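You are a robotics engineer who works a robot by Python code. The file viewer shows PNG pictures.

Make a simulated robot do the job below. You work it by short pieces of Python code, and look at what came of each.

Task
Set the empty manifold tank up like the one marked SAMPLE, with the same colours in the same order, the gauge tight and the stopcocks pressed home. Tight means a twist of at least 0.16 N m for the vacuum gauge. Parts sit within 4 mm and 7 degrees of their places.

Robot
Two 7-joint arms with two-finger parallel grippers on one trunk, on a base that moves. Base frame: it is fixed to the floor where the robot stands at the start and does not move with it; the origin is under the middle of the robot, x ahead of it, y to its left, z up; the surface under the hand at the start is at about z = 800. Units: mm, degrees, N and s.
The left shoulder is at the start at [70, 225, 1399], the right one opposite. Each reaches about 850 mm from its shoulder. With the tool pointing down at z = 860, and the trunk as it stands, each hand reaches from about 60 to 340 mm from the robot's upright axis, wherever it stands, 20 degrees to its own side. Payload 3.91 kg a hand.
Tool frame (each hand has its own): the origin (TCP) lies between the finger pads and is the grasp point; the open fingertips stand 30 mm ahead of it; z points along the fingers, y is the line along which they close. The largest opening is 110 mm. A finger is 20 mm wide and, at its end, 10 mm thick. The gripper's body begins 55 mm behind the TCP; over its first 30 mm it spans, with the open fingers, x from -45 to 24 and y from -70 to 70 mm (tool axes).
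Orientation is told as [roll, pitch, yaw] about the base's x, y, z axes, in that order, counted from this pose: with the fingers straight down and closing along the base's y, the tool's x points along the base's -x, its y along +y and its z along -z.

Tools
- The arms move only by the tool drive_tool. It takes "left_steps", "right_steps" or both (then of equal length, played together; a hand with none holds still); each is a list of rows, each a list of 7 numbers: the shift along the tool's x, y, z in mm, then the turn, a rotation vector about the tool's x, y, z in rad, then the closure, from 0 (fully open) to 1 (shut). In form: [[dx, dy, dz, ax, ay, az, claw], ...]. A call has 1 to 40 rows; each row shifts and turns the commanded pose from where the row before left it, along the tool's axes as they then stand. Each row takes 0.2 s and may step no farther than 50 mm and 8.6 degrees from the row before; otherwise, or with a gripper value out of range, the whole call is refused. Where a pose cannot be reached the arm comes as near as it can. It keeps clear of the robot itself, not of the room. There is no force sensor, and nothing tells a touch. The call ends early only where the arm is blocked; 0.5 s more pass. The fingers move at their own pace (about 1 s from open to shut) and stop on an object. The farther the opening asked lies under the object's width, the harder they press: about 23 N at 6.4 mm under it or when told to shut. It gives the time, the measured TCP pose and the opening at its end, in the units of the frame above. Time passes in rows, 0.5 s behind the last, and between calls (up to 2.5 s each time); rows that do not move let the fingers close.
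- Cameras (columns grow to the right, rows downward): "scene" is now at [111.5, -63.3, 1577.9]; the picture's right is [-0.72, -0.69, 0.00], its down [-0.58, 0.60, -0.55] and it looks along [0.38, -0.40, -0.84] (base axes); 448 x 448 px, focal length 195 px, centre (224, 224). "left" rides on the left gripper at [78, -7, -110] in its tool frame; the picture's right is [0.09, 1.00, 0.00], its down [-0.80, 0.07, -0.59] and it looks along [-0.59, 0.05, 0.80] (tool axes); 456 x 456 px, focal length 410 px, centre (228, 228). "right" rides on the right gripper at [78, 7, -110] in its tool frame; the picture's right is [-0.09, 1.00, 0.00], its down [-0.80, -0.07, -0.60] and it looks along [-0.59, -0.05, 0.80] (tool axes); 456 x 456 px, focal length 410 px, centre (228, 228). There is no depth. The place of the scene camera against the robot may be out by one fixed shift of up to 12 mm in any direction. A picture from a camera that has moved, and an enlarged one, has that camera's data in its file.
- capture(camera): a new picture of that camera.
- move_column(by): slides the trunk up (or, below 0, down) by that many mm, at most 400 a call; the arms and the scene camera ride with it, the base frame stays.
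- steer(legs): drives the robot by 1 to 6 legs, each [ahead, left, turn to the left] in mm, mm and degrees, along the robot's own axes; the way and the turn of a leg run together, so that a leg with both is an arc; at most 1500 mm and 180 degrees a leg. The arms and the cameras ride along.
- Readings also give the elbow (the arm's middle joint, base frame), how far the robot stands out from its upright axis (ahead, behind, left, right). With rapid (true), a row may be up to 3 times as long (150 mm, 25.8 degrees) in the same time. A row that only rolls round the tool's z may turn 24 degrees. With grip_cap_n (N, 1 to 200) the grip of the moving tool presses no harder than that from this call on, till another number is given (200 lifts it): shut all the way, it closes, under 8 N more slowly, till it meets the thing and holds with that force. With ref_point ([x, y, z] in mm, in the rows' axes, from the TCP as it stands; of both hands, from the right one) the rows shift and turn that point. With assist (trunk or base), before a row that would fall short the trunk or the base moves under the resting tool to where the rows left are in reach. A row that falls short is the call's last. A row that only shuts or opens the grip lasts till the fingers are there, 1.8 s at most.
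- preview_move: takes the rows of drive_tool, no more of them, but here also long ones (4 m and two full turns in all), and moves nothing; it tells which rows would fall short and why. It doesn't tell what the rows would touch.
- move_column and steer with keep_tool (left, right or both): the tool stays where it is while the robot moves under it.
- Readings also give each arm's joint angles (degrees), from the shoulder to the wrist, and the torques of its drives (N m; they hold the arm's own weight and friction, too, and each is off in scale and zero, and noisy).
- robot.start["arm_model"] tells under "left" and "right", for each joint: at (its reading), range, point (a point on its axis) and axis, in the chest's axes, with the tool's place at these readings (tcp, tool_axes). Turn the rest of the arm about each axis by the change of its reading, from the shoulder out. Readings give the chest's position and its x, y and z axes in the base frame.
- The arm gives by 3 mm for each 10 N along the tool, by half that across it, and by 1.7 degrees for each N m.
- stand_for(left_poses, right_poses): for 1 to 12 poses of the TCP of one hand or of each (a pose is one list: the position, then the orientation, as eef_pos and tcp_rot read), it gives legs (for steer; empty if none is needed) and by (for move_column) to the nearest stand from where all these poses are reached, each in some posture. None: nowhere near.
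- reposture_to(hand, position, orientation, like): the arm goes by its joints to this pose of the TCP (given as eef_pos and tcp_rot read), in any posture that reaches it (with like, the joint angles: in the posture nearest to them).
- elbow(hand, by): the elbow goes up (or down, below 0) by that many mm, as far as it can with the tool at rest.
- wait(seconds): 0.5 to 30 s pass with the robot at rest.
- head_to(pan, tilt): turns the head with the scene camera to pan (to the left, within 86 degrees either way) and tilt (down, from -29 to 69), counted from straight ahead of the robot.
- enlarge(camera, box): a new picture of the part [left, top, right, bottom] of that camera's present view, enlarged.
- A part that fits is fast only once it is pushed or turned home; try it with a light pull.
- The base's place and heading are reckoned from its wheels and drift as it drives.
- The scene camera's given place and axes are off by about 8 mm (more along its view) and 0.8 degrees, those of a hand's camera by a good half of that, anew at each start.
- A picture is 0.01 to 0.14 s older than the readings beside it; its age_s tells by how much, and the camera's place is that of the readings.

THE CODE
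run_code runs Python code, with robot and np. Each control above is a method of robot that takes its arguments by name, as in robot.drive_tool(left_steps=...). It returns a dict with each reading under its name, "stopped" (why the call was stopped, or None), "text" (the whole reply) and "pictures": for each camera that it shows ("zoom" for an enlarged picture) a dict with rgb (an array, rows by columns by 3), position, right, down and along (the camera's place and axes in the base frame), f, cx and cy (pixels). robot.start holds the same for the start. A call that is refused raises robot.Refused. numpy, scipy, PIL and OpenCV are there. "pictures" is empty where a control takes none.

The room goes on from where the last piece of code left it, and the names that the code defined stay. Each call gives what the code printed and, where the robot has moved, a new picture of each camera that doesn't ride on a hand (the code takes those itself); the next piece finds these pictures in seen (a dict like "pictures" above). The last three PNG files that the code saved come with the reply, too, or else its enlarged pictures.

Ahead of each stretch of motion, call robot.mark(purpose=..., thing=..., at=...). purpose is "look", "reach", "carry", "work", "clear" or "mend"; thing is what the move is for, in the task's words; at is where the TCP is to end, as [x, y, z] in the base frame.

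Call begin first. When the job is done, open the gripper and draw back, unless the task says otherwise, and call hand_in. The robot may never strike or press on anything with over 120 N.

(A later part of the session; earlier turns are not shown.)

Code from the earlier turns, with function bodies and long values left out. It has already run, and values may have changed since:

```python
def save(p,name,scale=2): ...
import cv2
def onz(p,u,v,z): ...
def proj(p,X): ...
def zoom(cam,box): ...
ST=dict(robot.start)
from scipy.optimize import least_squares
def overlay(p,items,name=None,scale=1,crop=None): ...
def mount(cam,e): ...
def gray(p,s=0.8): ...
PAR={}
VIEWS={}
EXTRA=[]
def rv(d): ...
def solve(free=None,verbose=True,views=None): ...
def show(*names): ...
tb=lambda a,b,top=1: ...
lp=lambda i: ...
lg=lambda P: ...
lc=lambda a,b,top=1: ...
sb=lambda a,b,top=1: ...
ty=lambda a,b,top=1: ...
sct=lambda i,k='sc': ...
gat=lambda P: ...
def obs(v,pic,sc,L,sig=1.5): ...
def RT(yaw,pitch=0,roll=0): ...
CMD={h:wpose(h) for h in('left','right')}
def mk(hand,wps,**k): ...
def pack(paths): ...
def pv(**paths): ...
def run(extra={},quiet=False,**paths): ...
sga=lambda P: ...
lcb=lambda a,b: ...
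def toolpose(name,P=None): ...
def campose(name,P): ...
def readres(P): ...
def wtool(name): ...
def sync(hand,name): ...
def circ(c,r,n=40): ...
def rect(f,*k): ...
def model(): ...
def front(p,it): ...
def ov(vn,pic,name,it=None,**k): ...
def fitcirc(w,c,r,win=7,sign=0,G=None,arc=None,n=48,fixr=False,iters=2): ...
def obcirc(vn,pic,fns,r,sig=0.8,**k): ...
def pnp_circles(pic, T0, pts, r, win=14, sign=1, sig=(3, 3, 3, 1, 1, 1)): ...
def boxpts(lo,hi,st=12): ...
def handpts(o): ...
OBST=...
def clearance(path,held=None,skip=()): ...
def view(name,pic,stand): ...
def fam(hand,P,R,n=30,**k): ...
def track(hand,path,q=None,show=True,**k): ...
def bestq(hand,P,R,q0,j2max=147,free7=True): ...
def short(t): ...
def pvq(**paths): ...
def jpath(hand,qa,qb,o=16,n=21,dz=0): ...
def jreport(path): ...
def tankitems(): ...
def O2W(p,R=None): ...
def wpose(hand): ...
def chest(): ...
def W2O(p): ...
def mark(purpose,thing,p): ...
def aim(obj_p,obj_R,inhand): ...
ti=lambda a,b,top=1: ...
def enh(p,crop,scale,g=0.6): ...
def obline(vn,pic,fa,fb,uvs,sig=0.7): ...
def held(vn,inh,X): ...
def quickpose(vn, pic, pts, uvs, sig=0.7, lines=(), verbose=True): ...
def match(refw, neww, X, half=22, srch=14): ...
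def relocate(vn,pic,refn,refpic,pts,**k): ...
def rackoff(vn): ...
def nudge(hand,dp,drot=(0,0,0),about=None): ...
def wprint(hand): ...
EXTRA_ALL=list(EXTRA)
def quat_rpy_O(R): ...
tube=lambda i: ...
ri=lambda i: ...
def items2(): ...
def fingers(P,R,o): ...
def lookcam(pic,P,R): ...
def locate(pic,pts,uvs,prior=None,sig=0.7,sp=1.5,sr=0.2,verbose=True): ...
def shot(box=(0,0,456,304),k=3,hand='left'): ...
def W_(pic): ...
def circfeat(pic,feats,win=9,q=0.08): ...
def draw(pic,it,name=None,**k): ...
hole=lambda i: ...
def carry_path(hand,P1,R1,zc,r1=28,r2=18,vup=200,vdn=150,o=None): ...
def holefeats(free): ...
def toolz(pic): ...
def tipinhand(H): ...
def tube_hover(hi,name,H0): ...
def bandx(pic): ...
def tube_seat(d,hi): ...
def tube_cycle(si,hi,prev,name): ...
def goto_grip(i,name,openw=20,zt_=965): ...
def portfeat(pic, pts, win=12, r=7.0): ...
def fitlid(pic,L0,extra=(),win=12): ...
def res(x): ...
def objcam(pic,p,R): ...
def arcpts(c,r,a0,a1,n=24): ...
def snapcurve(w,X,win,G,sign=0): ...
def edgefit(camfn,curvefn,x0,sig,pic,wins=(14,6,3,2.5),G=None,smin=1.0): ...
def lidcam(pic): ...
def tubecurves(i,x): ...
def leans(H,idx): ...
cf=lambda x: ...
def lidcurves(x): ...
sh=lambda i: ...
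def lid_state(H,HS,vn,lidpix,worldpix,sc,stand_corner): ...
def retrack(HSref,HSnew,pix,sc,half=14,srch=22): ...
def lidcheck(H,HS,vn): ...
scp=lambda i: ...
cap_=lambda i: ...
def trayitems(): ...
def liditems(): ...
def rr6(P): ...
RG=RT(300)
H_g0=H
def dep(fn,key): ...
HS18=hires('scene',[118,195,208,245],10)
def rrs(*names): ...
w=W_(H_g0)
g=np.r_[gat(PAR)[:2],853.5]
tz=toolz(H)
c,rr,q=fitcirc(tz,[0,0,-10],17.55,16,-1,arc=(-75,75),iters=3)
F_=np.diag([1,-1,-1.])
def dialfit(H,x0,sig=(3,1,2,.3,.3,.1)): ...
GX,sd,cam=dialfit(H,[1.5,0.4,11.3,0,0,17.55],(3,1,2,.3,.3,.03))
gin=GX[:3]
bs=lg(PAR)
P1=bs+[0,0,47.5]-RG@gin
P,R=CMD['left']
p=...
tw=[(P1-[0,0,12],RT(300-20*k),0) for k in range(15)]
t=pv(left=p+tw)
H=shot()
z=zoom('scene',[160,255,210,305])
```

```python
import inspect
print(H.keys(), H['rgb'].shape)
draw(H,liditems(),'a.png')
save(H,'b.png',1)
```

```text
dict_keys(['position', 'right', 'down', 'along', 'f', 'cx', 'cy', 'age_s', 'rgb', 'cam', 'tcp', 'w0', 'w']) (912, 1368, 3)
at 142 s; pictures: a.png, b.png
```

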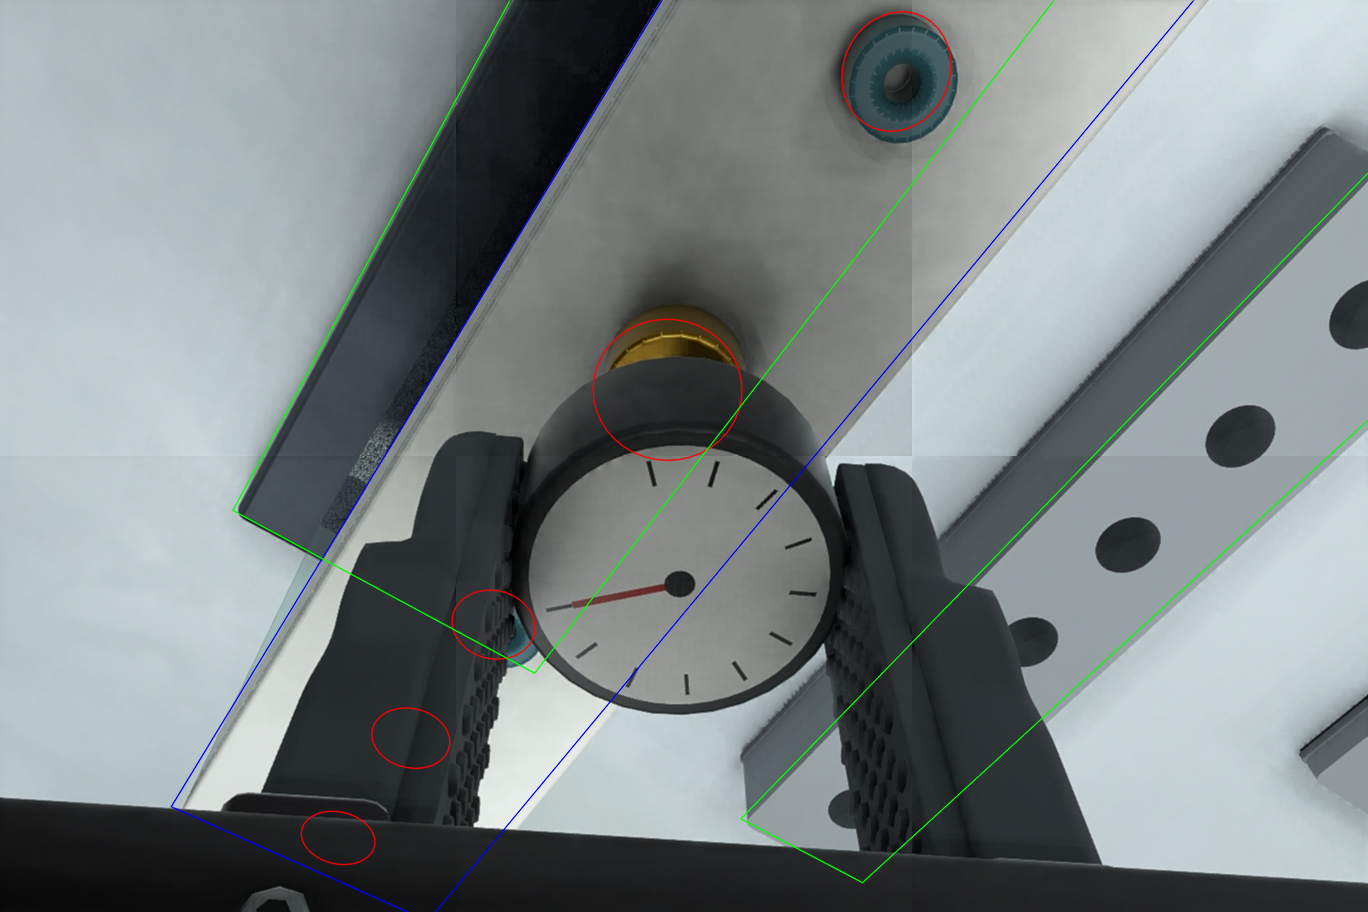

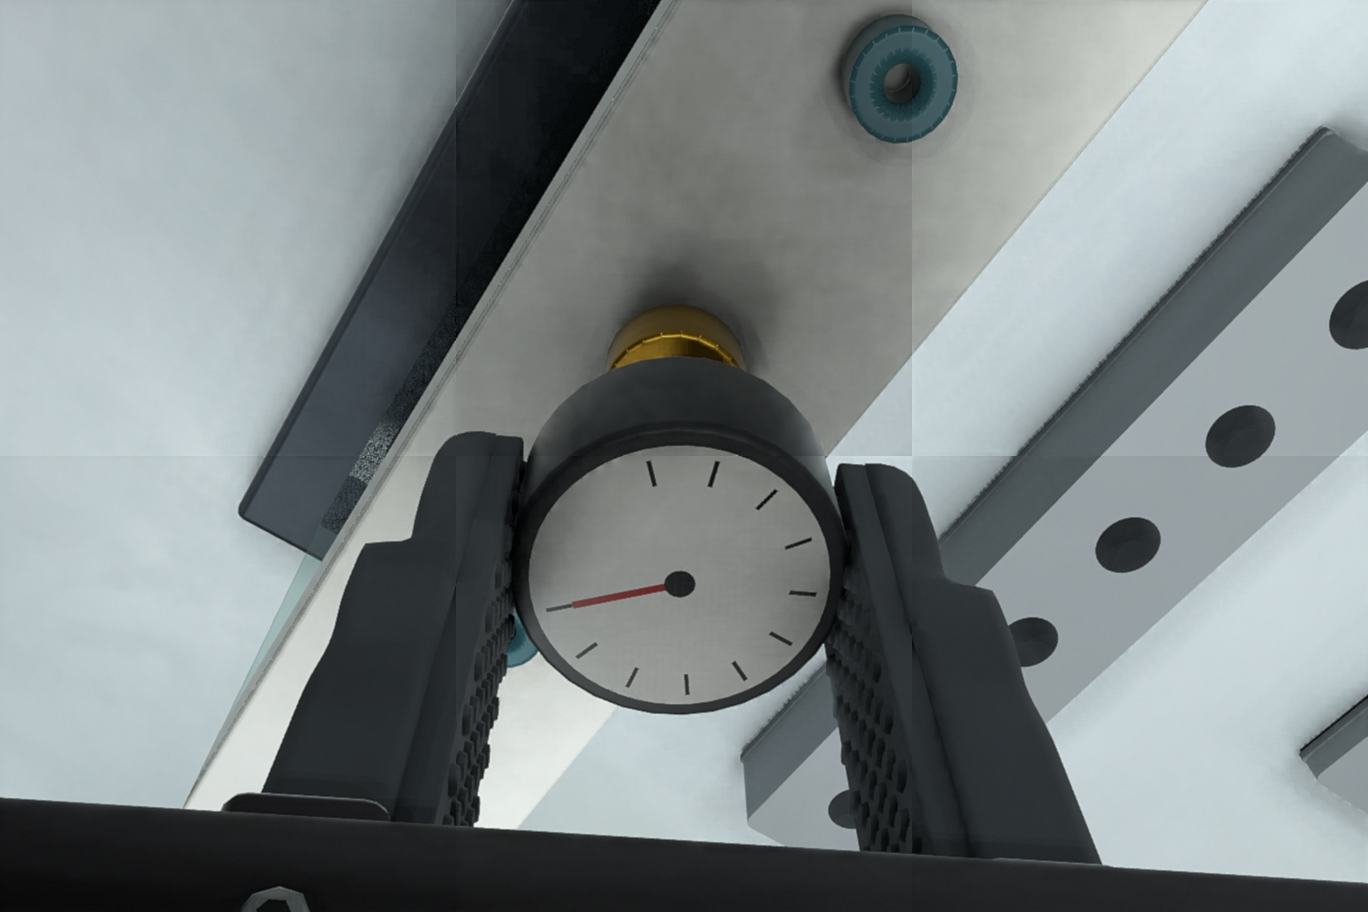

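```python
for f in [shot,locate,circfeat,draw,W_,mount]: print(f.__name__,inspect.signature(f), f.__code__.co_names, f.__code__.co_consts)
w=W_(H);G=gray(H)
print(H['tcp'])
c3=onz(w,903,84,945.8);print('port3',c3,lp(3)(PAR))
c,r,q=fitcirc(w,c3,7,6,1,G,arc=(200,380));print(c,r,q)
c,r,q=fitcirc(w,c3,4.5,4,1,G);print(c,r,q)
for uv in [(1240,436),(1128,544)]:
    c=onz(w,*uv,833.5);print(fitcirc(w,c,8.5,6,1,G))
print([sh(i)(PAR) if callable(sh(i)) else sh(i) for i in range(6)])
for uv in [(612,366),(628,348),(645,339),(661,335),(682,335),(701,338),(719,346),(732,357),(740,366)]: print(onz(w,*uv,947.9))
print(lg(PAR))
```

```text
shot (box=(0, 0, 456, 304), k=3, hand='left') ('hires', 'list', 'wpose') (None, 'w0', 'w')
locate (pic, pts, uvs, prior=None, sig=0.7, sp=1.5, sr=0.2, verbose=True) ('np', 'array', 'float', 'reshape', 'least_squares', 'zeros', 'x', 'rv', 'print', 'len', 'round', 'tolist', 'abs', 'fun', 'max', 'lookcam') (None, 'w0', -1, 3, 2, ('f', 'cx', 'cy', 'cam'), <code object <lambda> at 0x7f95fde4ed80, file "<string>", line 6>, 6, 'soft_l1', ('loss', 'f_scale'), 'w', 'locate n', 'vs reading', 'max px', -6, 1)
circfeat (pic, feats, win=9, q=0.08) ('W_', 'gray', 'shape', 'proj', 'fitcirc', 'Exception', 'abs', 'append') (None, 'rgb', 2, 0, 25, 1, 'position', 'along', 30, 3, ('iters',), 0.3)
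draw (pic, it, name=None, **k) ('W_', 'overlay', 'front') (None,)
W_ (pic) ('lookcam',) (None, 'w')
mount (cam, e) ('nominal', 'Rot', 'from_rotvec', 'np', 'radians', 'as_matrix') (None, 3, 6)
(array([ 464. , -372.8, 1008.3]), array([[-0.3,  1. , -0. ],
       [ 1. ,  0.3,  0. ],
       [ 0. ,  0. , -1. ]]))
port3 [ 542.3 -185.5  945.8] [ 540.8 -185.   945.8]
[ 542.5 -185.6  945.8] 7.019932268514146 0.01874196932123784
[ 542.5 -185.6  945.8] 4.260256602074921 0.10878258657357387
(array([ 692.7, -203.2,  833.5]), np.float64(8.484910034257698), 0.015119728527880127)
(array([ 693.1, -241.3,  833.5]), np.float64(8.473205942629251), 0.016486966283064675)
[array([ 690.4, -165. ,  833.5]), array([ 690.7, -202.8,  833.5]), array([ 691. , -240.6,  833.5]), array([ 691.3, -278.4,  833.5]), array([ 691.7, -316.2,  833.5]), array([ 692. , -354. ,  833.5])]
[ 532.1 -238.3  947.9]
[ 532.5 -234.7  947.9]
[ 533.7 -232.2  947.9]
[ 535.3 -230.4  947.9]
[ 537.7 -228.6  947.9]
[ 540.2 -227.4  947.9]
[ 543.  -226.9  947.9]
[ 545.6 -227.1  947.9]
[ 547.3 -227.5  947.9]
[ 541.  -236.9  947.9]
at 142 s; pictures: none, as the robot has not moved
```

```python
pts=[lp(3)(PAR)];uvs=[proj(w,fitcirc(w,c3,7,6,1,G,arc=(200,380))[0])[0]]
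for i,uv in [(1,(1240,436)),(2,(1128,544))]:
    c=fitcirc(w,onz(w,*uv,833.5),8.5,6,1,G)[0];pts.append(sh(i)(PAR) if callable(sh(i)) else sh(i));uvs.append(proj(w,c)[0])
B=np.array([onz(w,*uv,947.9) for uv in [(612,366),(628,348),(645,339),(661,335),(682,335),(701,338),(719,346),(732,357),(740,366)]])
s=least_squares(lambda x:np.linalg.norm(B[:,:2]-x,axis=1)-11,[542,-238]);print('boss',s.x,s.fun)
s2=least_squares(lambda x:np.linalg.norm(B[:,:2]-x[:2],axis=1)-x[2],[542,-238,11]);print('boss',s2.x,s2.fun)
pts.append(lg(PAR));uvs.append(proj(w,np.r_[s.x,947.9])[0])
pts.append(rect(tb)[0]) if False else None
r=locate(H,pts,uvs);print(r)
x,sd,cam=dialfit(H,[1.7,0.4,10.8,0,0,20]);print(x,sd)
P,R=r if isinstance(r,tuple) else (None,None)
print('gauge top centre',P+R@x[:3],'axis',R@rv([x[3],x[4],0])[:,2])
draw(H,liditems(),'a.png')
```

```text
boss [ 543.2 -237.9] [ 0.1  0.2  0.  -0.1 -0.2 -0.1  0.   0.1  0.2]
boss [ 543.5 -238.4   11.5] [-0.1  0.1  0.1  0.  -0.1 -0.   0.  -0.   0. ]
locate n 4 vs reading [-1.85, 0.33, -1.23, 0.17, -0.12, -0.19] max px 0.6
{'position': array([ 498.6, -176.8, 1119.1]), 'right': array([0.8, 0.6, 0. ]), 'down': array([ 0.5, -0.7,  0.6]), 'along': array([ 0.3, -0.5, -0.8]), 'f': 1230.6, 'cx': 684.0, 'cy': 684.0, 'age_s': 0.096, 'rgb': array([[[171, 182, 185],
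        [171, 182, 185],
        [171, 181, 185],
        ...,
        [208, 220, 224],
        [208, 220, 223],
        [209, 221, 224]],

       [[173, 183, 187],
        [173, 182, 186],
        [173, 183, 188],
        ...,
        [208, 221, 224],
        [209, 222, 225],
        [210, 222, 226]],

       [[172, 182, 185],
        [175, 185, 189],
        [174, 184, 188],
        ...,
        [209, 223, 225],
        [209, 223, 225],
        [211, 224, 227]],

       ...,

       [[  6,   6,   6],
        [  8,   8,   9],
        [ 10,   9,  11],
        ...,
        [ 37,  39,  41],
        [ 37,  39,  41],
        [ 38,  41,  42]],

       [[  9,   8,   8],
        [ 10,   9,  10],
        [  9,   9,  10],
        ...,
        [ 37,  39,  41],
        [ 37,  40,  41],
        [ 35,  38,  40]],

       [[ 12,  10,  11],
        [ 11,  10,  10],
        [ 11,  11,  12],
        ...,
        [ 37,  39,  41],
        [ 38,  40,  42],
        [ 36,  39,  41]]], shape=(912, 1368, 3), dtype=uint8), 'cam': 'left', 'tcp': (array([ 464. , -372.8, 1008.3]), array([[-0.3,  1. , -0. ],
       [ 1. ,  0.3,  0. ],
       [ 0. ,  0. , -1. ]])), 'w0': (array([ 544.5, -239.9, 1008.3]), array([[-0.5,  0.9, -0. ],
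       [ 0.9,  0.5,  0. ],
       [ 0. ,  0. , -1. ]])), 'w': (array([ 542.7, -239.6, 1007.1]), array([[-0.5,  0.9,  0. ],
       [ 0.9,  0.5,  0. ],
       [ 0. ,  0. , -1. ]]))}
edge px [0.9]
[ 0.8  1.1 12.4  0.   1.6 20. ] [0.5 0.1 0.9 0.3 0.6 0.1]
Traceback (most recent call last):
  File "code111", line 12, in <module>
    print('gauge top centre',P+R@x[:3],'axis',R@rv([x[3],x[4],0])[:,2])
                               ~^~~~~~
ValueError: matmul: Input operand 0 does not have enough dimensions (has 0, gufunc core with signature (n?,k),(k,m?)->(n?,m?) requires 1)
at 142 s; pictures: none, as the robot has not moved
```

```python
tz=toolz(H)
print(GX)
for z in (10.8,12.4,9.5):
    c,r,q=fitcirc(tz,[1.7,-0.4,-z],18.0,8,-1,G,n=72,iters=3);print(z,'face',c,r,round(q,3))
    c,r,q=fitcirc(tz,[1.7,-0.4,-z],20.0,5,1,G,arc=(110,250),iters=3);print(z,'rim far',c,r,round(q,3))
print('needle hub',[onz(tz,679.5,584,-z) for z in (9.8,10.8,12.4)])
from PIL import Image, ImageDraw
im=Image.fromarray(np.clip(H['rgb'].astype(float)*1.6,0,255).astype(np.uint8));d=ImageDraw.Draw(im)
for X,col in [(arcpts([1.7,-0.4,-10.8],20,0,360,90),(255,0,0)),(arcpts([0.8,-1.1,-12.4],20,0,360,90),(0,255,0))]:
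    for u in proj(tz,X): d.point(tuple(u),fill=col)
im.crop((480,280,880,740)).resize((1200,1380),Image.LANCZOS).save('a.png')
```

```text
[ 1.7  0.4 10.8  1.  -0.1 17.6]
10.8 face [  1.7  -0.4 -10.8] 17.536342566051616 0.071
10.8 rim far [  2.   -0.2 -10.8] 19.531833048289492 0.026
12.4 face [  0.7  -0.5 -12.4] 17.765257164583833 0.072
12.4 rim far [  1.1  -0.2 -12.4] 19.78881913846914 0.027
9.5 face [ 2.5 -0.3 -9.5] 17.350162092361707 0.071
9.5 rim far [ 2.4 -0.7 -9.5] 20.980260694607708 0.195
needle hub [array([ 2.4, -0.3, -9.8]), array([  1.7,  -0.4, -10.8]), array([  0.8,  -0.5, -12.4])]
at 142 s; pictures: a.png
```

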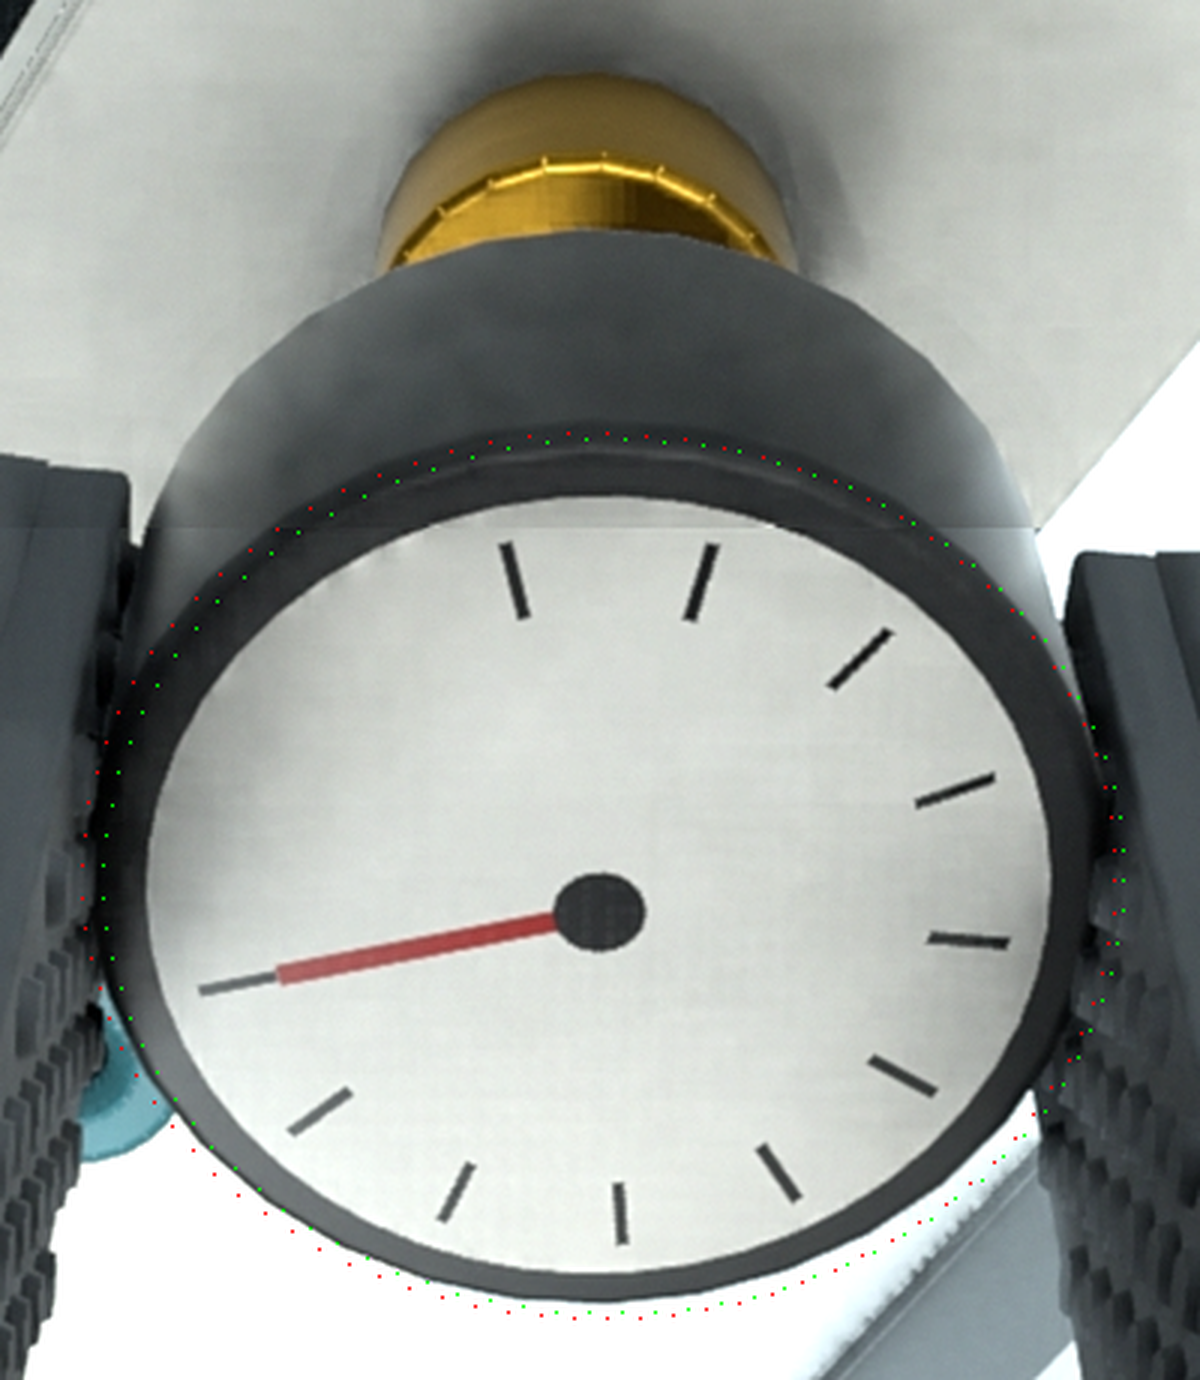

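```python
mark('carry','vacuum gauge',[541.5,-238.6,994])
p=mk('left',[dict(p=[540.8,-237.9,1004.0],v=15),dict(p=[540.8,-237.9,996.0],v=15)])
print(len(p));r=run(left=p)
def chk(name='a.png',pts=True):
    H=shot();w=W_(H);G=gray(H)
    return H
H=shot();H_g3=H
save(H,'a.png',1)
```

```text
4
left [ 543.  -240.7  996.5] [  0.    0.1 -59.8] open 38.6 q [125.1, 27.5, -108.6, 132.3, -67.9, 21.6, 133.6] tq [12.41, 0.4, 6.45, -2.9, 0.05, -0.04, 0.05]
   off from aim [ 2.2 -2.8  0.5] [0.09, 0.05, 0.21] t 143.6
at 144 s; pictures: scene, a.png
```

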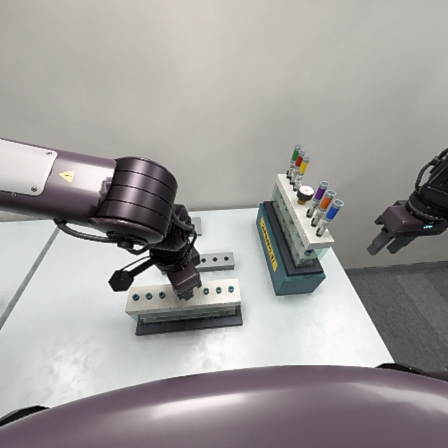

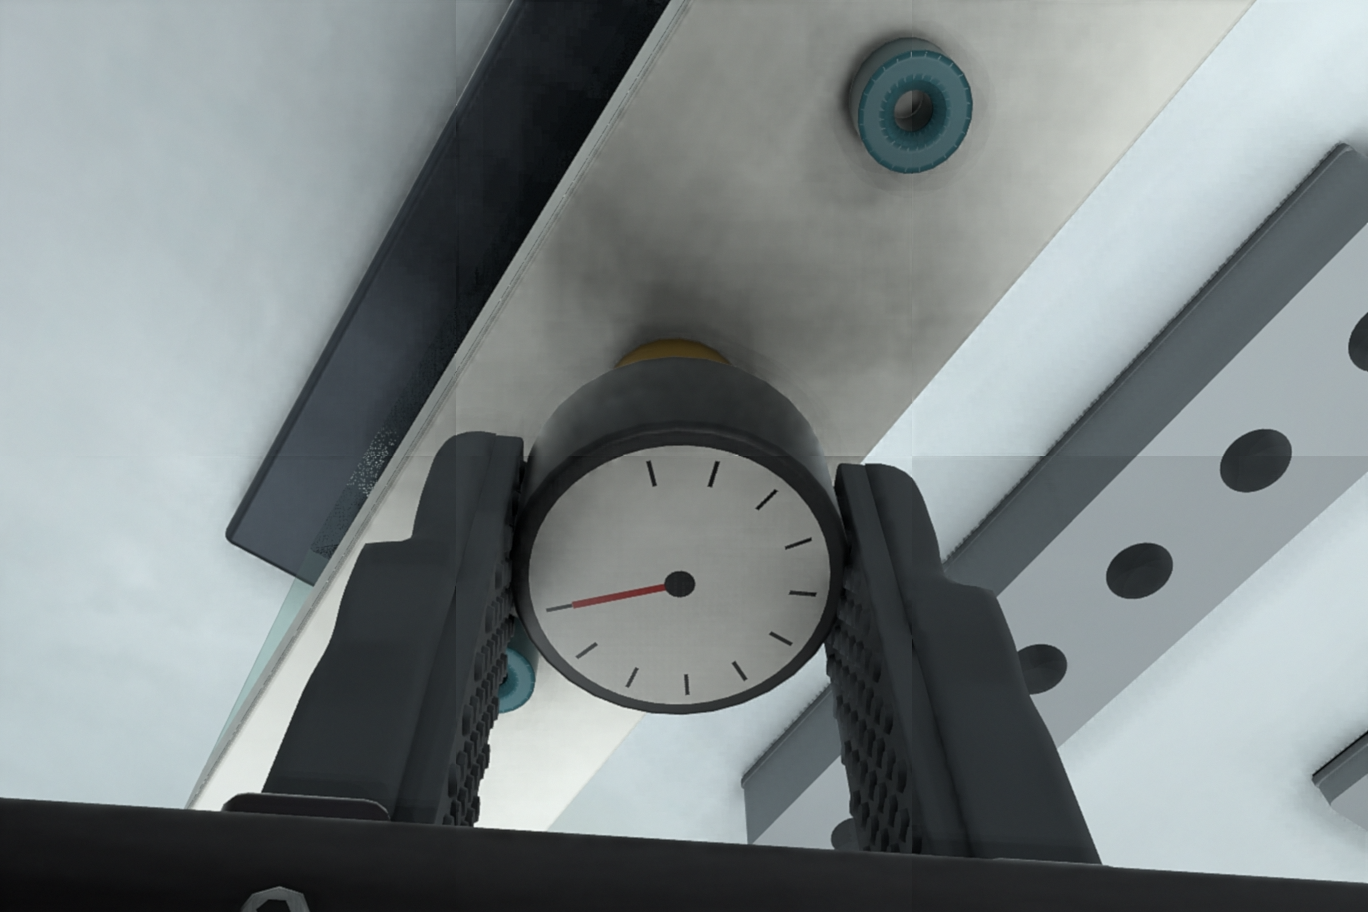

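```python
def val(x): return x(PAR) if callable(x) else x
def locg(H,verbose=True):
    P,U=portfeat(H,[lp(i)(PAR) for i in range(6)],win=22)
    w=W_(H);G=gray(H);Hh,Wd=H['rgb'].shape[:2]
    if P: locate(H,P,U,verbose=False);w=W_(H)
    for i in range(6):
        X=val(sh(i));u=proj(w,X)[0]
        if not(45<u[0]<Wd-45 and 45<u[1]<Hh-45): continue
        try: c,r,q=fitcirc(w,X,8.5,12,1,G,iters=3)
        except Exception: continue
        if q<0.06 and abs(r-8.5)<0.25: P.append(X);U.append(proj(w,c)[0])
    locate(H,P,U,verbose=verbose);P_,R_=H['w']
    print('  hand',P_.round(2).tolist(),'gauge',(P_+R_@gin).round(2).tolist(),'n',len(P))
    return P_,R_
locg(H)
tz=toolz(H);print(fitcirc(tz,[1.7,-0.4,-10.8],17.6,8,-1,gray(H),n=72,iters=3))
```

```text
skip [ 541.4 -318.8  945.8] 8.19 0.221
skip [ 541.3 -288.8  945.8] 4.37 0.122
locate n 4 vs reading [-0.46, 2.28, -1.09, 0.01, -0.09, -0.04] max px 0.5
  hand [542.52, -238.46, 995.41] gauge [542.06, -236.78, 984.57] n 4
(array([  1.7,  -0.4, -10.8]), np.float64(17.53598390887359), 0.0698440811146206)
at 144 s; pictures: none, as the robot has not moved
```

```python
p=mk('left',[dict(p=[540.3,-237.9,989.5],v=12)])
print(len(p));r=run(left=p)
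H=shot();H_g4=H
locg(H)
tz=toolz(H);print(fitcirc(tz,[1.7,-0.4,-10.8],17.6,8,-1,gray(H),n=72,iters=3))
save(H,'a.png',1)
```

```text
3
left [ 543.2 -239.9  994.5] [  0.3   0.  -59.9] open 38.6 q [124.6, 27.2, -108.9, 132.2, -67.8, 20.8, 133.7] tq [9.64, -0.04, 3.95, -2.68, 0.34, -0.02, -0.07]
   off from aim [ 2.9 -2.   5. ] [0.15, -0.26, 0.11] t 144.5
skip [ 541.4 -318.8  945.8] 8.04 0.308
skip [ 541.3 -288.8  945.8] 8.81 0.176
locate n 4 vs reading [-1.21, 1.2, -2.06, 0.08, -0.04, 0.07] max px 0.4
  hand [541.96, -238.66, 992.44] gauge [541.54, -236.95, 981.6] n 4
(array([  1.6,  -0.2, -10.8]), np.float64(17.529592745911994), 0.02529627167202264)
at 145 s; pictures: scene, a.png
```

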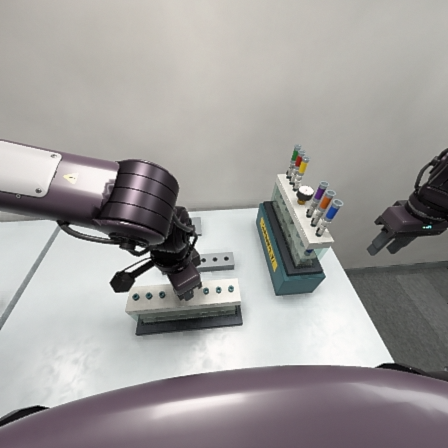

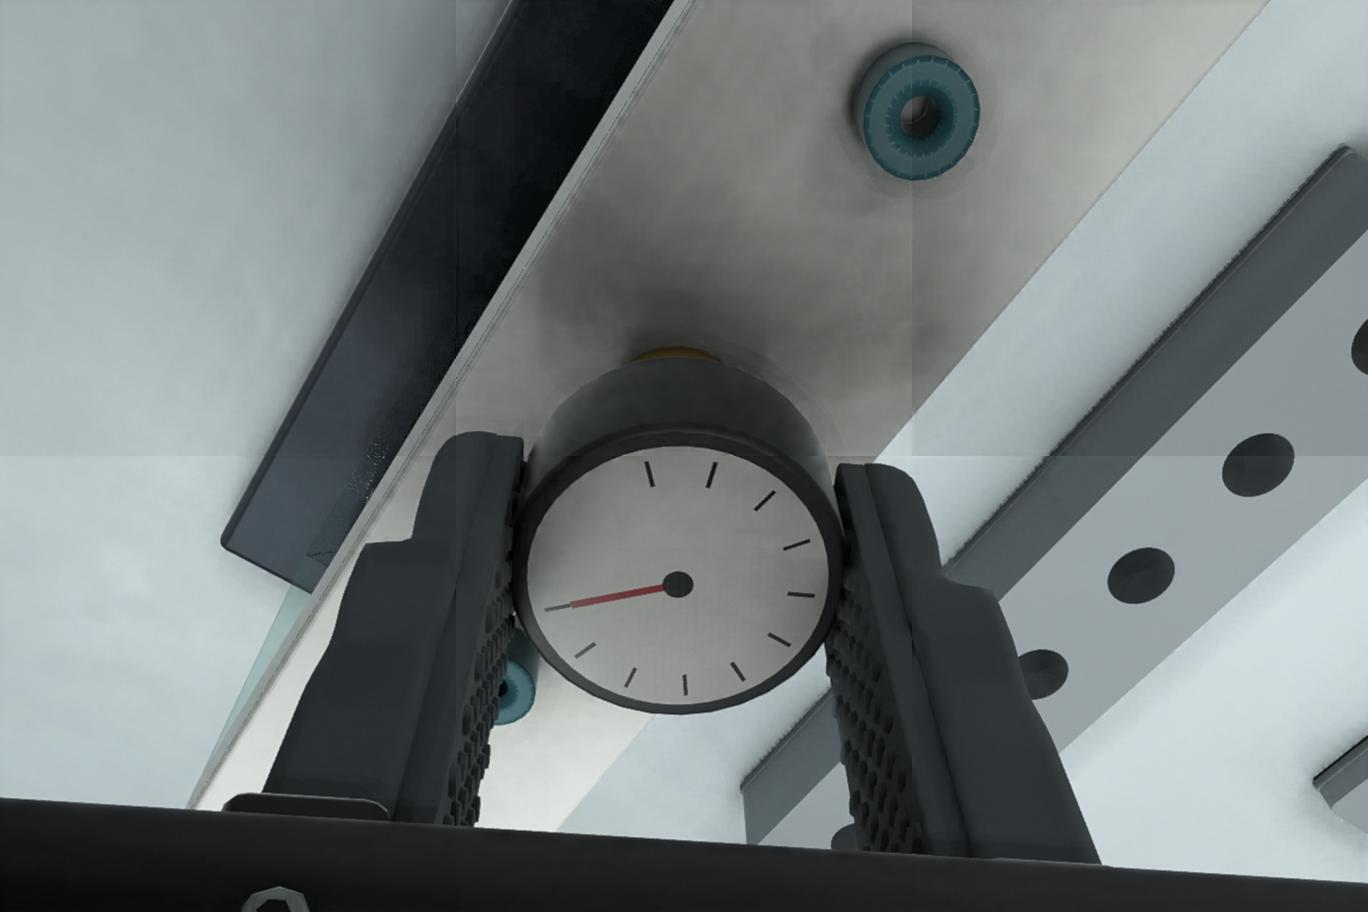

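```python
gax=np.array([1.5,0.2,0.0])
def yawof(R): return np.degrees(np.arctan2(-R[0,1],R[1,1]))%360
print(yawof(CMD['left'][1]))
def screw(deg,dz=0,step=8.0):
    P,R=CMD['left'];c=P+R@gax;n=int(np.ceil(abs(deg)/step));out=[]
    for k in range(1,n+1):
        Rn=rv([0,0,-deg*k/n])@R;out.append((c-Rn@gax+np.array([0,0,dz*k/n]),Rn,0))
    return out
mark('work','vacuum gauge',[541.5,-237,991])
p=screw(48,dz=1.0)
r=run(left=p)
H=shot();H_g5=H
locg(H)
tz=toolz(H);print(fitcirc(tz,[1.7,-0.4,-10.8],17.6,8,-1,gray(H),n=72,iters=3))
save(H,'a.png',1)
```

```text
300.0
left [ 541.6 -239.   992.6] [   0.1   -0.4 -108.1] open 38.6 q [127.8, 26.7, -112.0, 133.1, -63.8, 21.5, 86.6] tq [11.19, 0.25, 4.24, -2.82, -0.23, -0.11, -0.05]
   off from aim [ 2.5 -1.2  2.1] [-0.41, 0.03, -0.09] t 146.1
skip [ 541.4 -318.8  945.8] 6.55 0.747
locate n 2 vs reading [-1.13, 0.6, 0.13, 0.04, 0.02, 0.63] max px 0.4
  hand [540.47, -238.43, 992.73] gauge [541.37, -237.03, 981.87] n 2
(array([  1.5,  -0.2, -10.8]), np.float64(17.51583553424846), 0.021144219007604548)
at 146 s; pictures: scene, a.png
```

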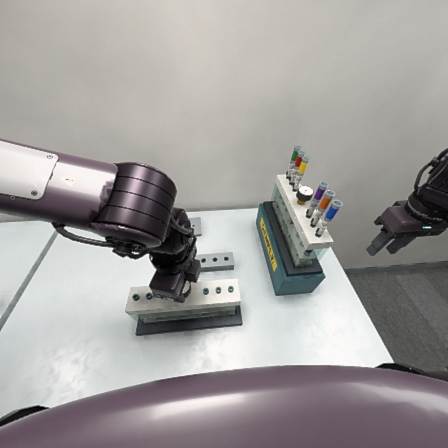

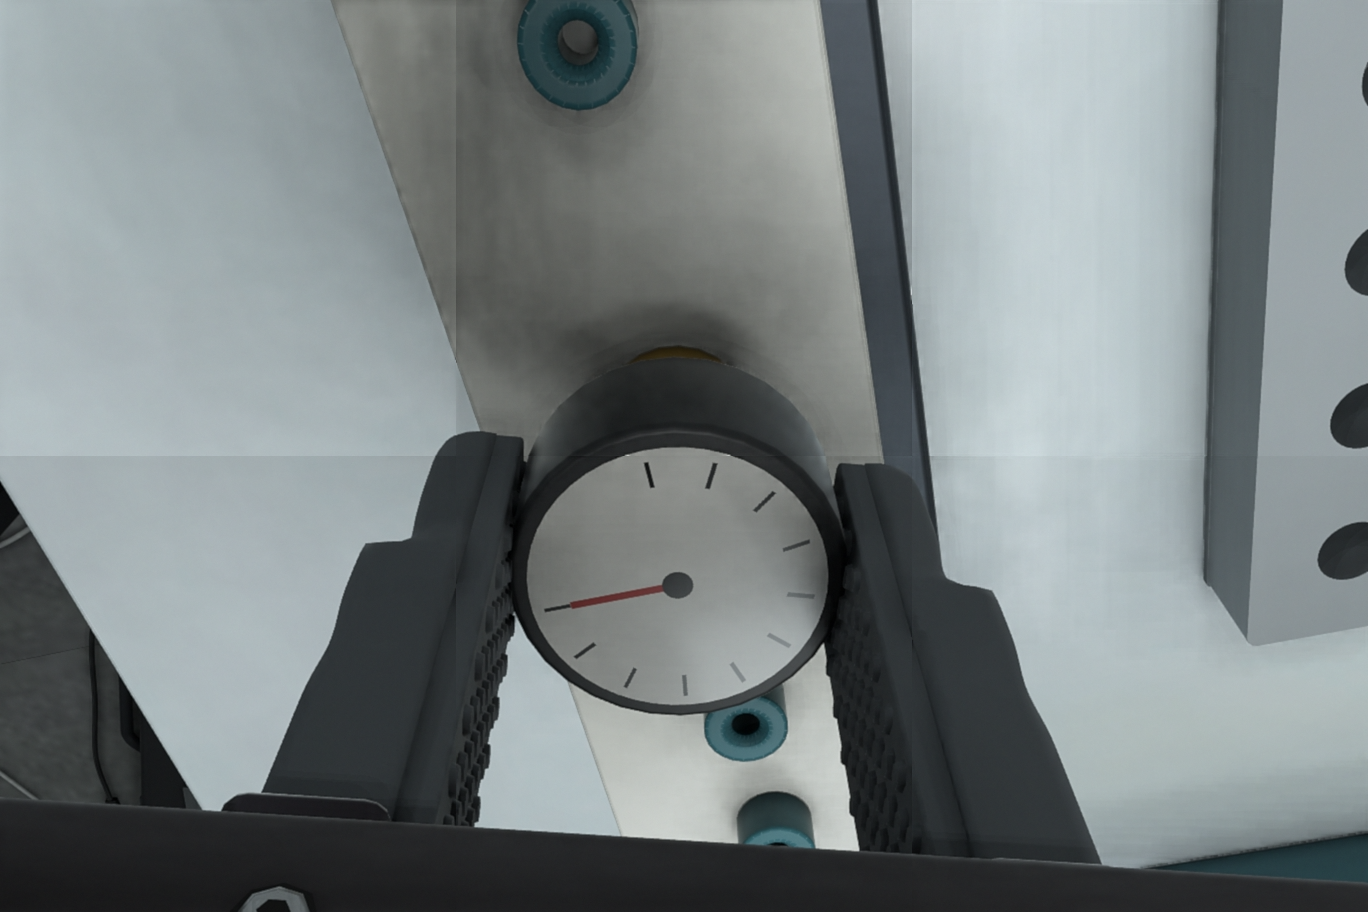

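```python
def tq(h='left'):
    for k in ST:
        pass
print([k for k in ST.keys()])
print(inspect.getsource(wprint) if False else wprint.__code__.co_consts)
```

```text
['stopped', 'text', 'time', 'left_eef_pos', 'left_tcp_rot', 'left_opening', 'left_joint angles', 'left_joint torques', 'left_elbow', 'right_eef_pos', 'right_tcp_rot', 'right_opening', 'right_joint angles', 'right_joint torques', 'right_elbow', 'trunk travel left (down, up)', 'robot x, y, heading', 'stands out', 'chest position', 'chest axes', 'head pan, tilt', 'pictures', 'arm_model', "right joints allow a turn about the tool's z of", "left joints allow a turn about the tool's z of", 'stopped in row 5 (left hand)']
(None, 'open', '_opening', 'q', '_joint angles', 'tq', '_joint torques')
at 146 s; pictures: none, as the robot has not moved
```

```python
def sliver(H):
    # top row of the brass sliver above the dial body
    a=H['rgb'][300:380,660:700].astype(float).mean(1);s=(a[:,0]-a[:,2])/(a.sum(1)+1)
    i=np.argmax(s>0.5*(s.max()+s[:5].mean()));return 300+i
print(sliver(H_g4),sliver(H_g5))
log=[]
for k in range(2):
    r=run(left=screw(48,dz=-0.15))
    H=shot();t7=ST['left_joint torques'][6];print('sliver',sliver(H),'t7',t7, fitcirc(toolz(H),[1.5,-0.2,-10.8],17.6,8,-1,gray(H),n=72,iters=3))
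    if abs(t7)>0.17: break
H_g6=H;save(H,'a.png',1)
```

```text
348 348
left [ 539.5 -239.2  992.6] [   0.2   -0.2 -156.1] open 38.6 q [130.7, 25.7, -114.8, 133.5, -60.7, 22.6, 39.3] tq [11.62, 0.0, 4.96, -4.17, 0.13, -0.54, -0.07]
   off from aim [ 1.2 -2.3  2.2] [-0.26, 0.1, -0.09] t 147.6
sliver 349 t7 -0.07 (array([  1.5,  -0.2, -10.8]), np.float64(17.527002787054283), 0.01746207595228455)
left [ 540.1 -236.5  992.8] [  0.2  -0.3 156.1] open 38.6 q [134.9, 24.1, -118.5, 133.8, -56.2, 24.2, -7.8] tq [11.56, -0.26, 5.37, -4.26, 0.69, -0.69, -0.06]
   off from aim [ 1.7 -0.8  2.6] [-0.06, 0.36, 0.11] t 149.1
sliver 350 t7 -0.06 (array([  1.5,  -0.2, -10.8]), np.float64(17.53824412181872), 0.014721965479850496)
at 149 s; pictures: scene, a.png
```

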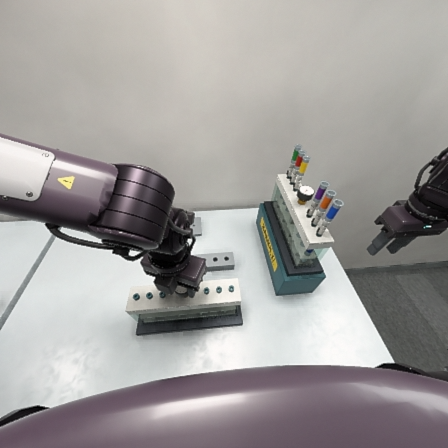

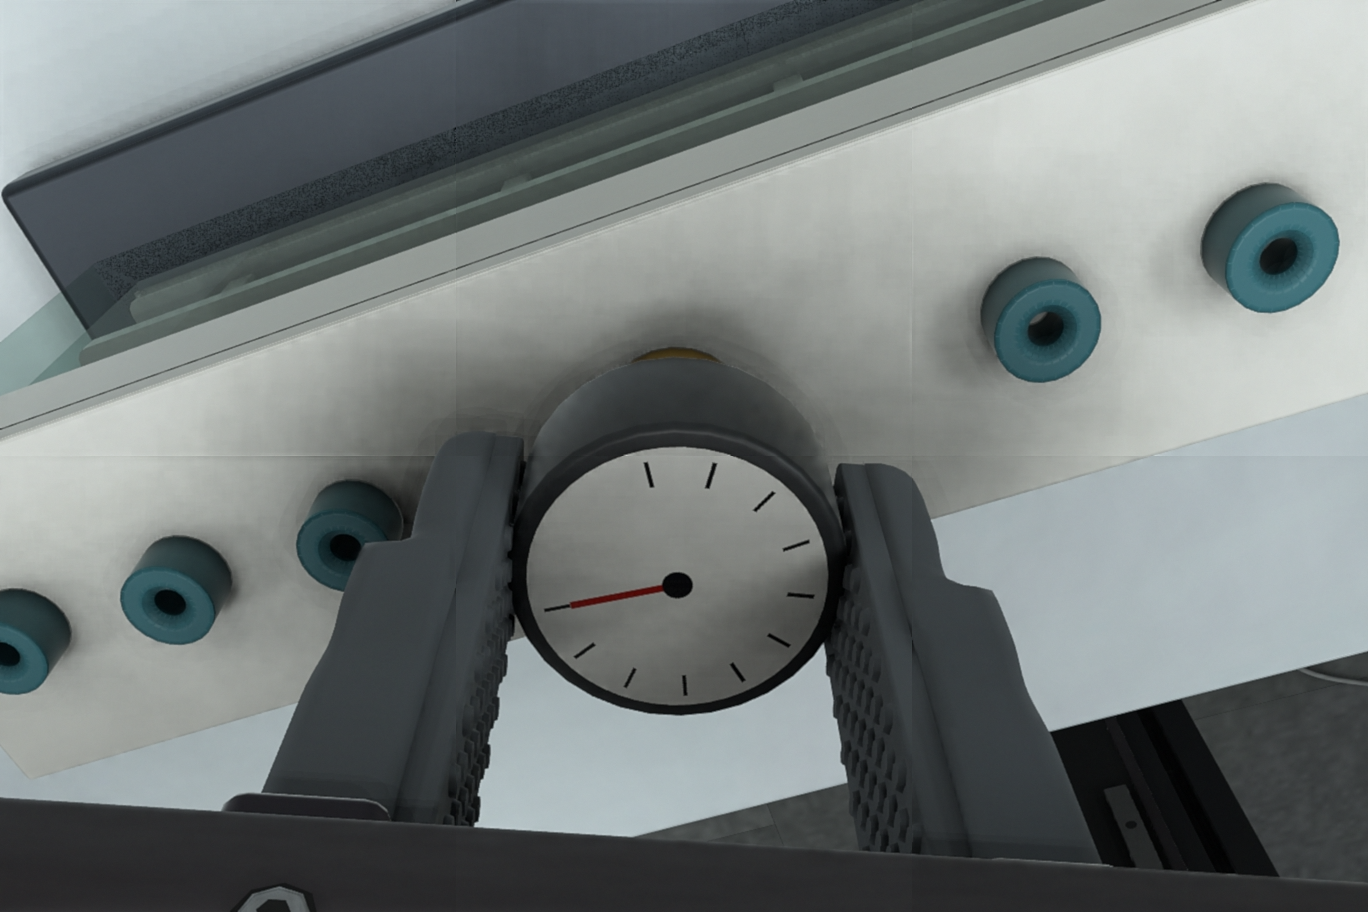

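```python
P_,R_=locg(H)
print(CMD['left'][0], CMD['left'][0]+CMD['left'][1]@gax, P_+R_@gax)
print(ST["left joints allow a turn about the tool's z of"])
```

```text
locate n 4 vs reading [-0.45, 0.29, -0.3, 0.05, 0.01, 0.45] max px 0.2
  hand [539.66, -236.24, 992.5] gauge [540.96, -237.3, 981.65] n 4
[ 538.4 -235.7  990.2] [ 539.7 -236.5  990.2] [ 541.  -237.   992.5]
[170.0, -180.0]
at 149 s; pictures: none, as the robot has not moved
```

```python
def screw(deg,d=(0,0,0),step=8.4):
    P,R=CMD['left'];c=P+R@gax;n=int(np.ceil(abs(deg)/step));out=[]
    for k in range(1,n+1):
        Rn=rv([0,0,-deg*k/n])@R;out.append((c-Rn@gax+np.array(d,float)*k/n,Rn,0))
    return out
pv(left=screw(150))
for k in range(3):
    r=run(left=screw(50,d=(0.25,-0.1,-0.15)))
    H=shot();t7=ST['left_joint torques'][6];print('sliver',sliver(H),'t7',t7, fitcirc(toolz(H),[1.5,-0.2,-10.8],17.6,8,-1,gray(H),n=72,iters=3))
    if abs(t7)>0.15 or r['stopped']: break
H_g7=H;save(H,'a.png',1)
```

```text
18 rows: every row is in reach
left [ 542.1 -235.7  991.5] [  0.2  -0.3 106.1] open 38.6 q [138.9, 22.1, -122.4, 133.9, -51.5, 25.2, -56.9] tq [11.89, 0.66, 5.91, -5.45, 0.93, -0.61, -0.06]
   off from aim [ 2.3 -0.6  1.4] [0.23, 0.28, 0.11] t 150.6
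sliver 350 t7 -0.06 (array([  1.5,  -0.2, -10.8]), np.float64(17.530394734851615), 0.015554734869795084)
left [ 544.1 -235.6  991.7] [ 0.2 -0.2 56.2] open 38.6 q [142.5, 19.8, -125.9, 133.9, -46.8, 26.2, -105.9] tq [10.82, 0.41, 4.98, -5.1, 1.02, -0.58, -0.04]
   off from aim [ 2.9 -0.   1.8] [0.28, 0.05, 0.21] t 152.2
sliver 351 t7 -0.04 (array([  1.5,  -0.2, -10.8]), np.float64(17.532612158293357), 0.014339653604867664)
left [ 544.3 -237.2  992.6] [0.1 0.  6.2] open 38.6 q [147.0, 16.4, -130.0, 134.0, -40.1, 27.4, -154.0] tq [10.05, 1.31, 4.88, -4.32, 1.31, -0.34, -0.04]
   off from aim [ 2.3 -0.3  2.8] [0.1, 0.01, 0.21] t 153.7
sliver 352 t7 -0.04 (array([  1.5,  -0.2, -10.8]), np.float64(17.54645737692686), 0.01417013164119929)
at 154 s; pictures: scene, a.png
```

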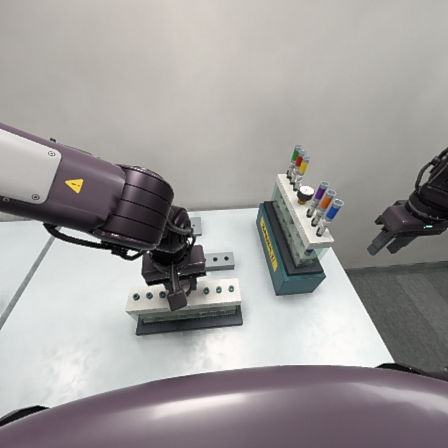

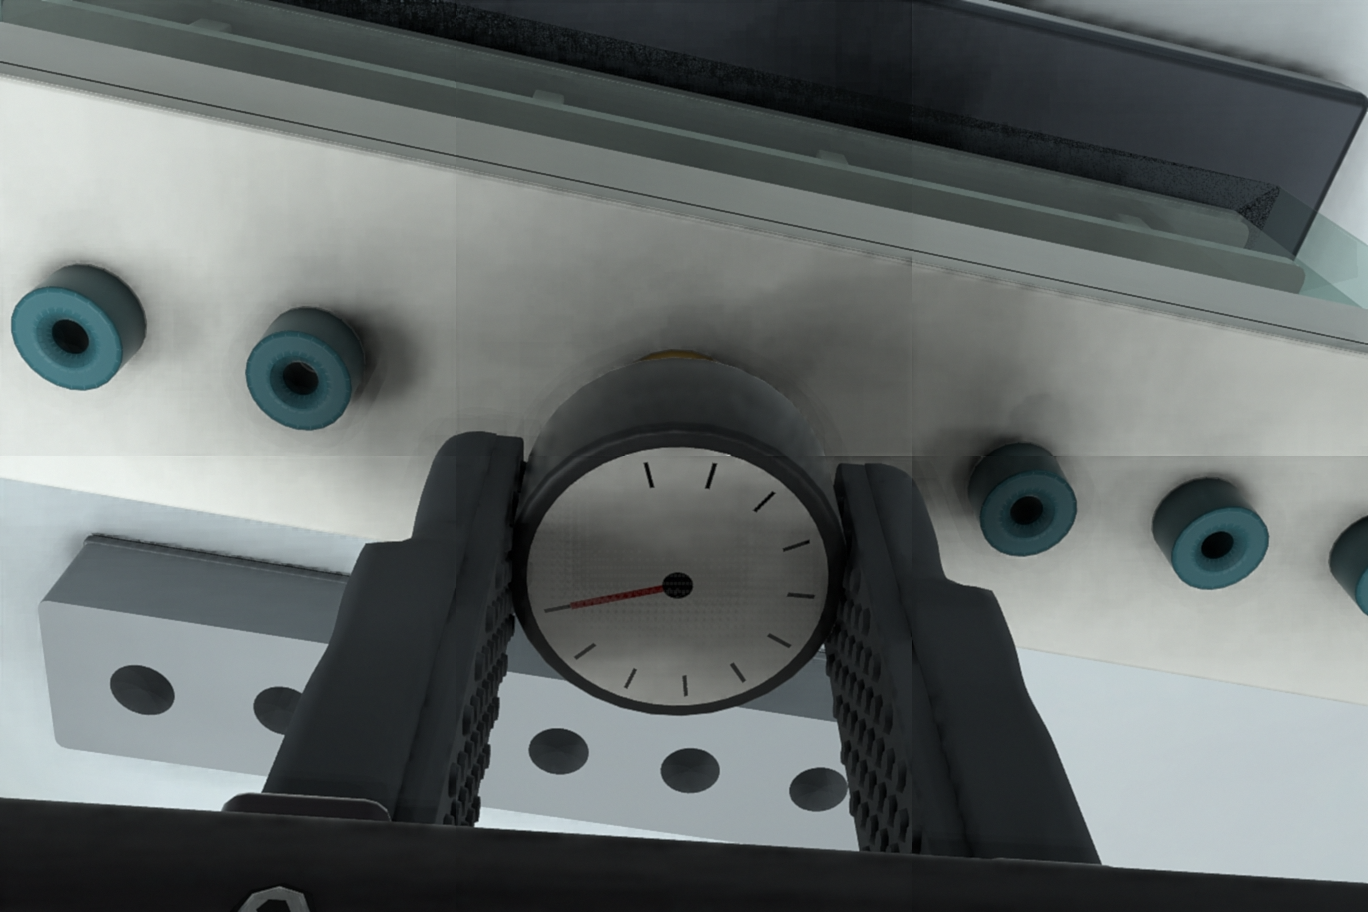

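```python
P_,R_=locg(H)
print(CMD['left'][0], CMD['left'][0]+CMD['left'][1]@gax, P_+R_@gax)
c=np.array([540.4,-236.8,991.0]);R=CMD['left'][1]
p=[(CMD['left'][0]+[0,0,0.8],R,52),(c,R,52)]
for k in range(1,14): p.append((c,rv([0,0,23.5*k])@R,52))
print(yawof(p[-1][1]))
a=pack({'left':p});print(np.round(a['left_steps'],4))
pv(left=p)
```

```text
locate n 9 vs reading [-1.53, 0.26, -0.85, 0.04, -0.01, 0.3] max px 2.1
  hand [542.79, -236.92, 991.75] gauge [541.08, -236.66, 980.91] n 9
[ 542.  -236.8  989.8] [ 540.5 -236.8  989.8] [ 541.3 -236.9  991.7]
311.50000000000006
[[ 0.   0.  -0.8  0.   0.   0.   0.5]
 [ 1.6  0.2 -0.5  0.   0.   0.   0.5]
 [ 0.   0.   0.   0.   0.  -0.4  0.5]
 [ 0.   0.   0.   0.   0.  -0.4  0.5]
 [ 0.   0.   0.   0.   0.  -0.4  0.5]
 [ 0.   0.   0.   0.   0.  -0.4  0.5]
 [ 0.   0.   0.   0.   0.  -0.4  0.5]
 [ 0.   0.   0.   0.   0.  -0.4  0.5]
 [ 0.   0.   0.   0.   0.  -0.4  0.5]
 [ 0.   0.   0.   0.   0.  -0.4  0.5]
 [ 0.   0.   0.   0.   0.  -0.4  0.5]
 [ 0.   0.   0.   0.   0.  -0.4  0.5]
 [ 0.   0.   0.   0.   0.  -0.4  0.5]
 [ 0.   0.   0.   0.   0.  -0.4  0.5]
 [ 0.   0.   0.   0.   0.  -0.4  0.5]]
15 rows: every row is in reach
at 154 s; pictures: scene
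```

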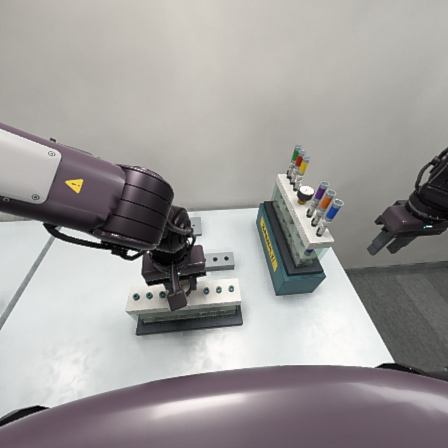

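```python
mark('reach','vacuum gauge',[541,-237,991])
p=[(CMD['left'][0],R,52),(c,R,52)]
for k in range(1,14): p.append((c,rv([0,0,23.5*k])@R,52))
r=run(left=p)
H=shot();H_g8=H;P_,R_=locg(H)
tz=toolz(H);z=P_[2]-980.9
cc=fitcirc(tz,[0,0,-z],17.55,14,-1,gray(H),n=72,iters=3);print(cc)
save(H,'a.png',1)
```

```text
left [ 543.2 -238.3  991.4] [  0.1  -0.1 -48.3] open 52.3 q [123.9, 27.5, -108.1, 132.4, -68.5, 20.7, 145.3] tq [12.99, 0.46, 6.47, -3.46, -0.08, 0.07, -0.04]
   off from aim [ 2.8 -1.5  0.4] [-0.01, -0.14, 0.21] t 157.6
skip [ 541.6 -348.8  945.8] 6.35 0.6
skip [ 541.4 -318.8  945.8] 5.52 0.233
skip [ 541.3 -288.8  945.8] 6.36 0.058
locate n 4 vs reading [-1.76, 0.58, -2.24, 0.07, -0.18, -0.02] max px 0.3
  hand [541.41, -237.73, 989.16] gauge [540.68, -236.18, 978.31] n 4
(array([ 1.4, -0.6, -8.3]), np.float64(17.29383709240683), 0.01657354868850902)
at 158 s; pictures: scene, a.png
```

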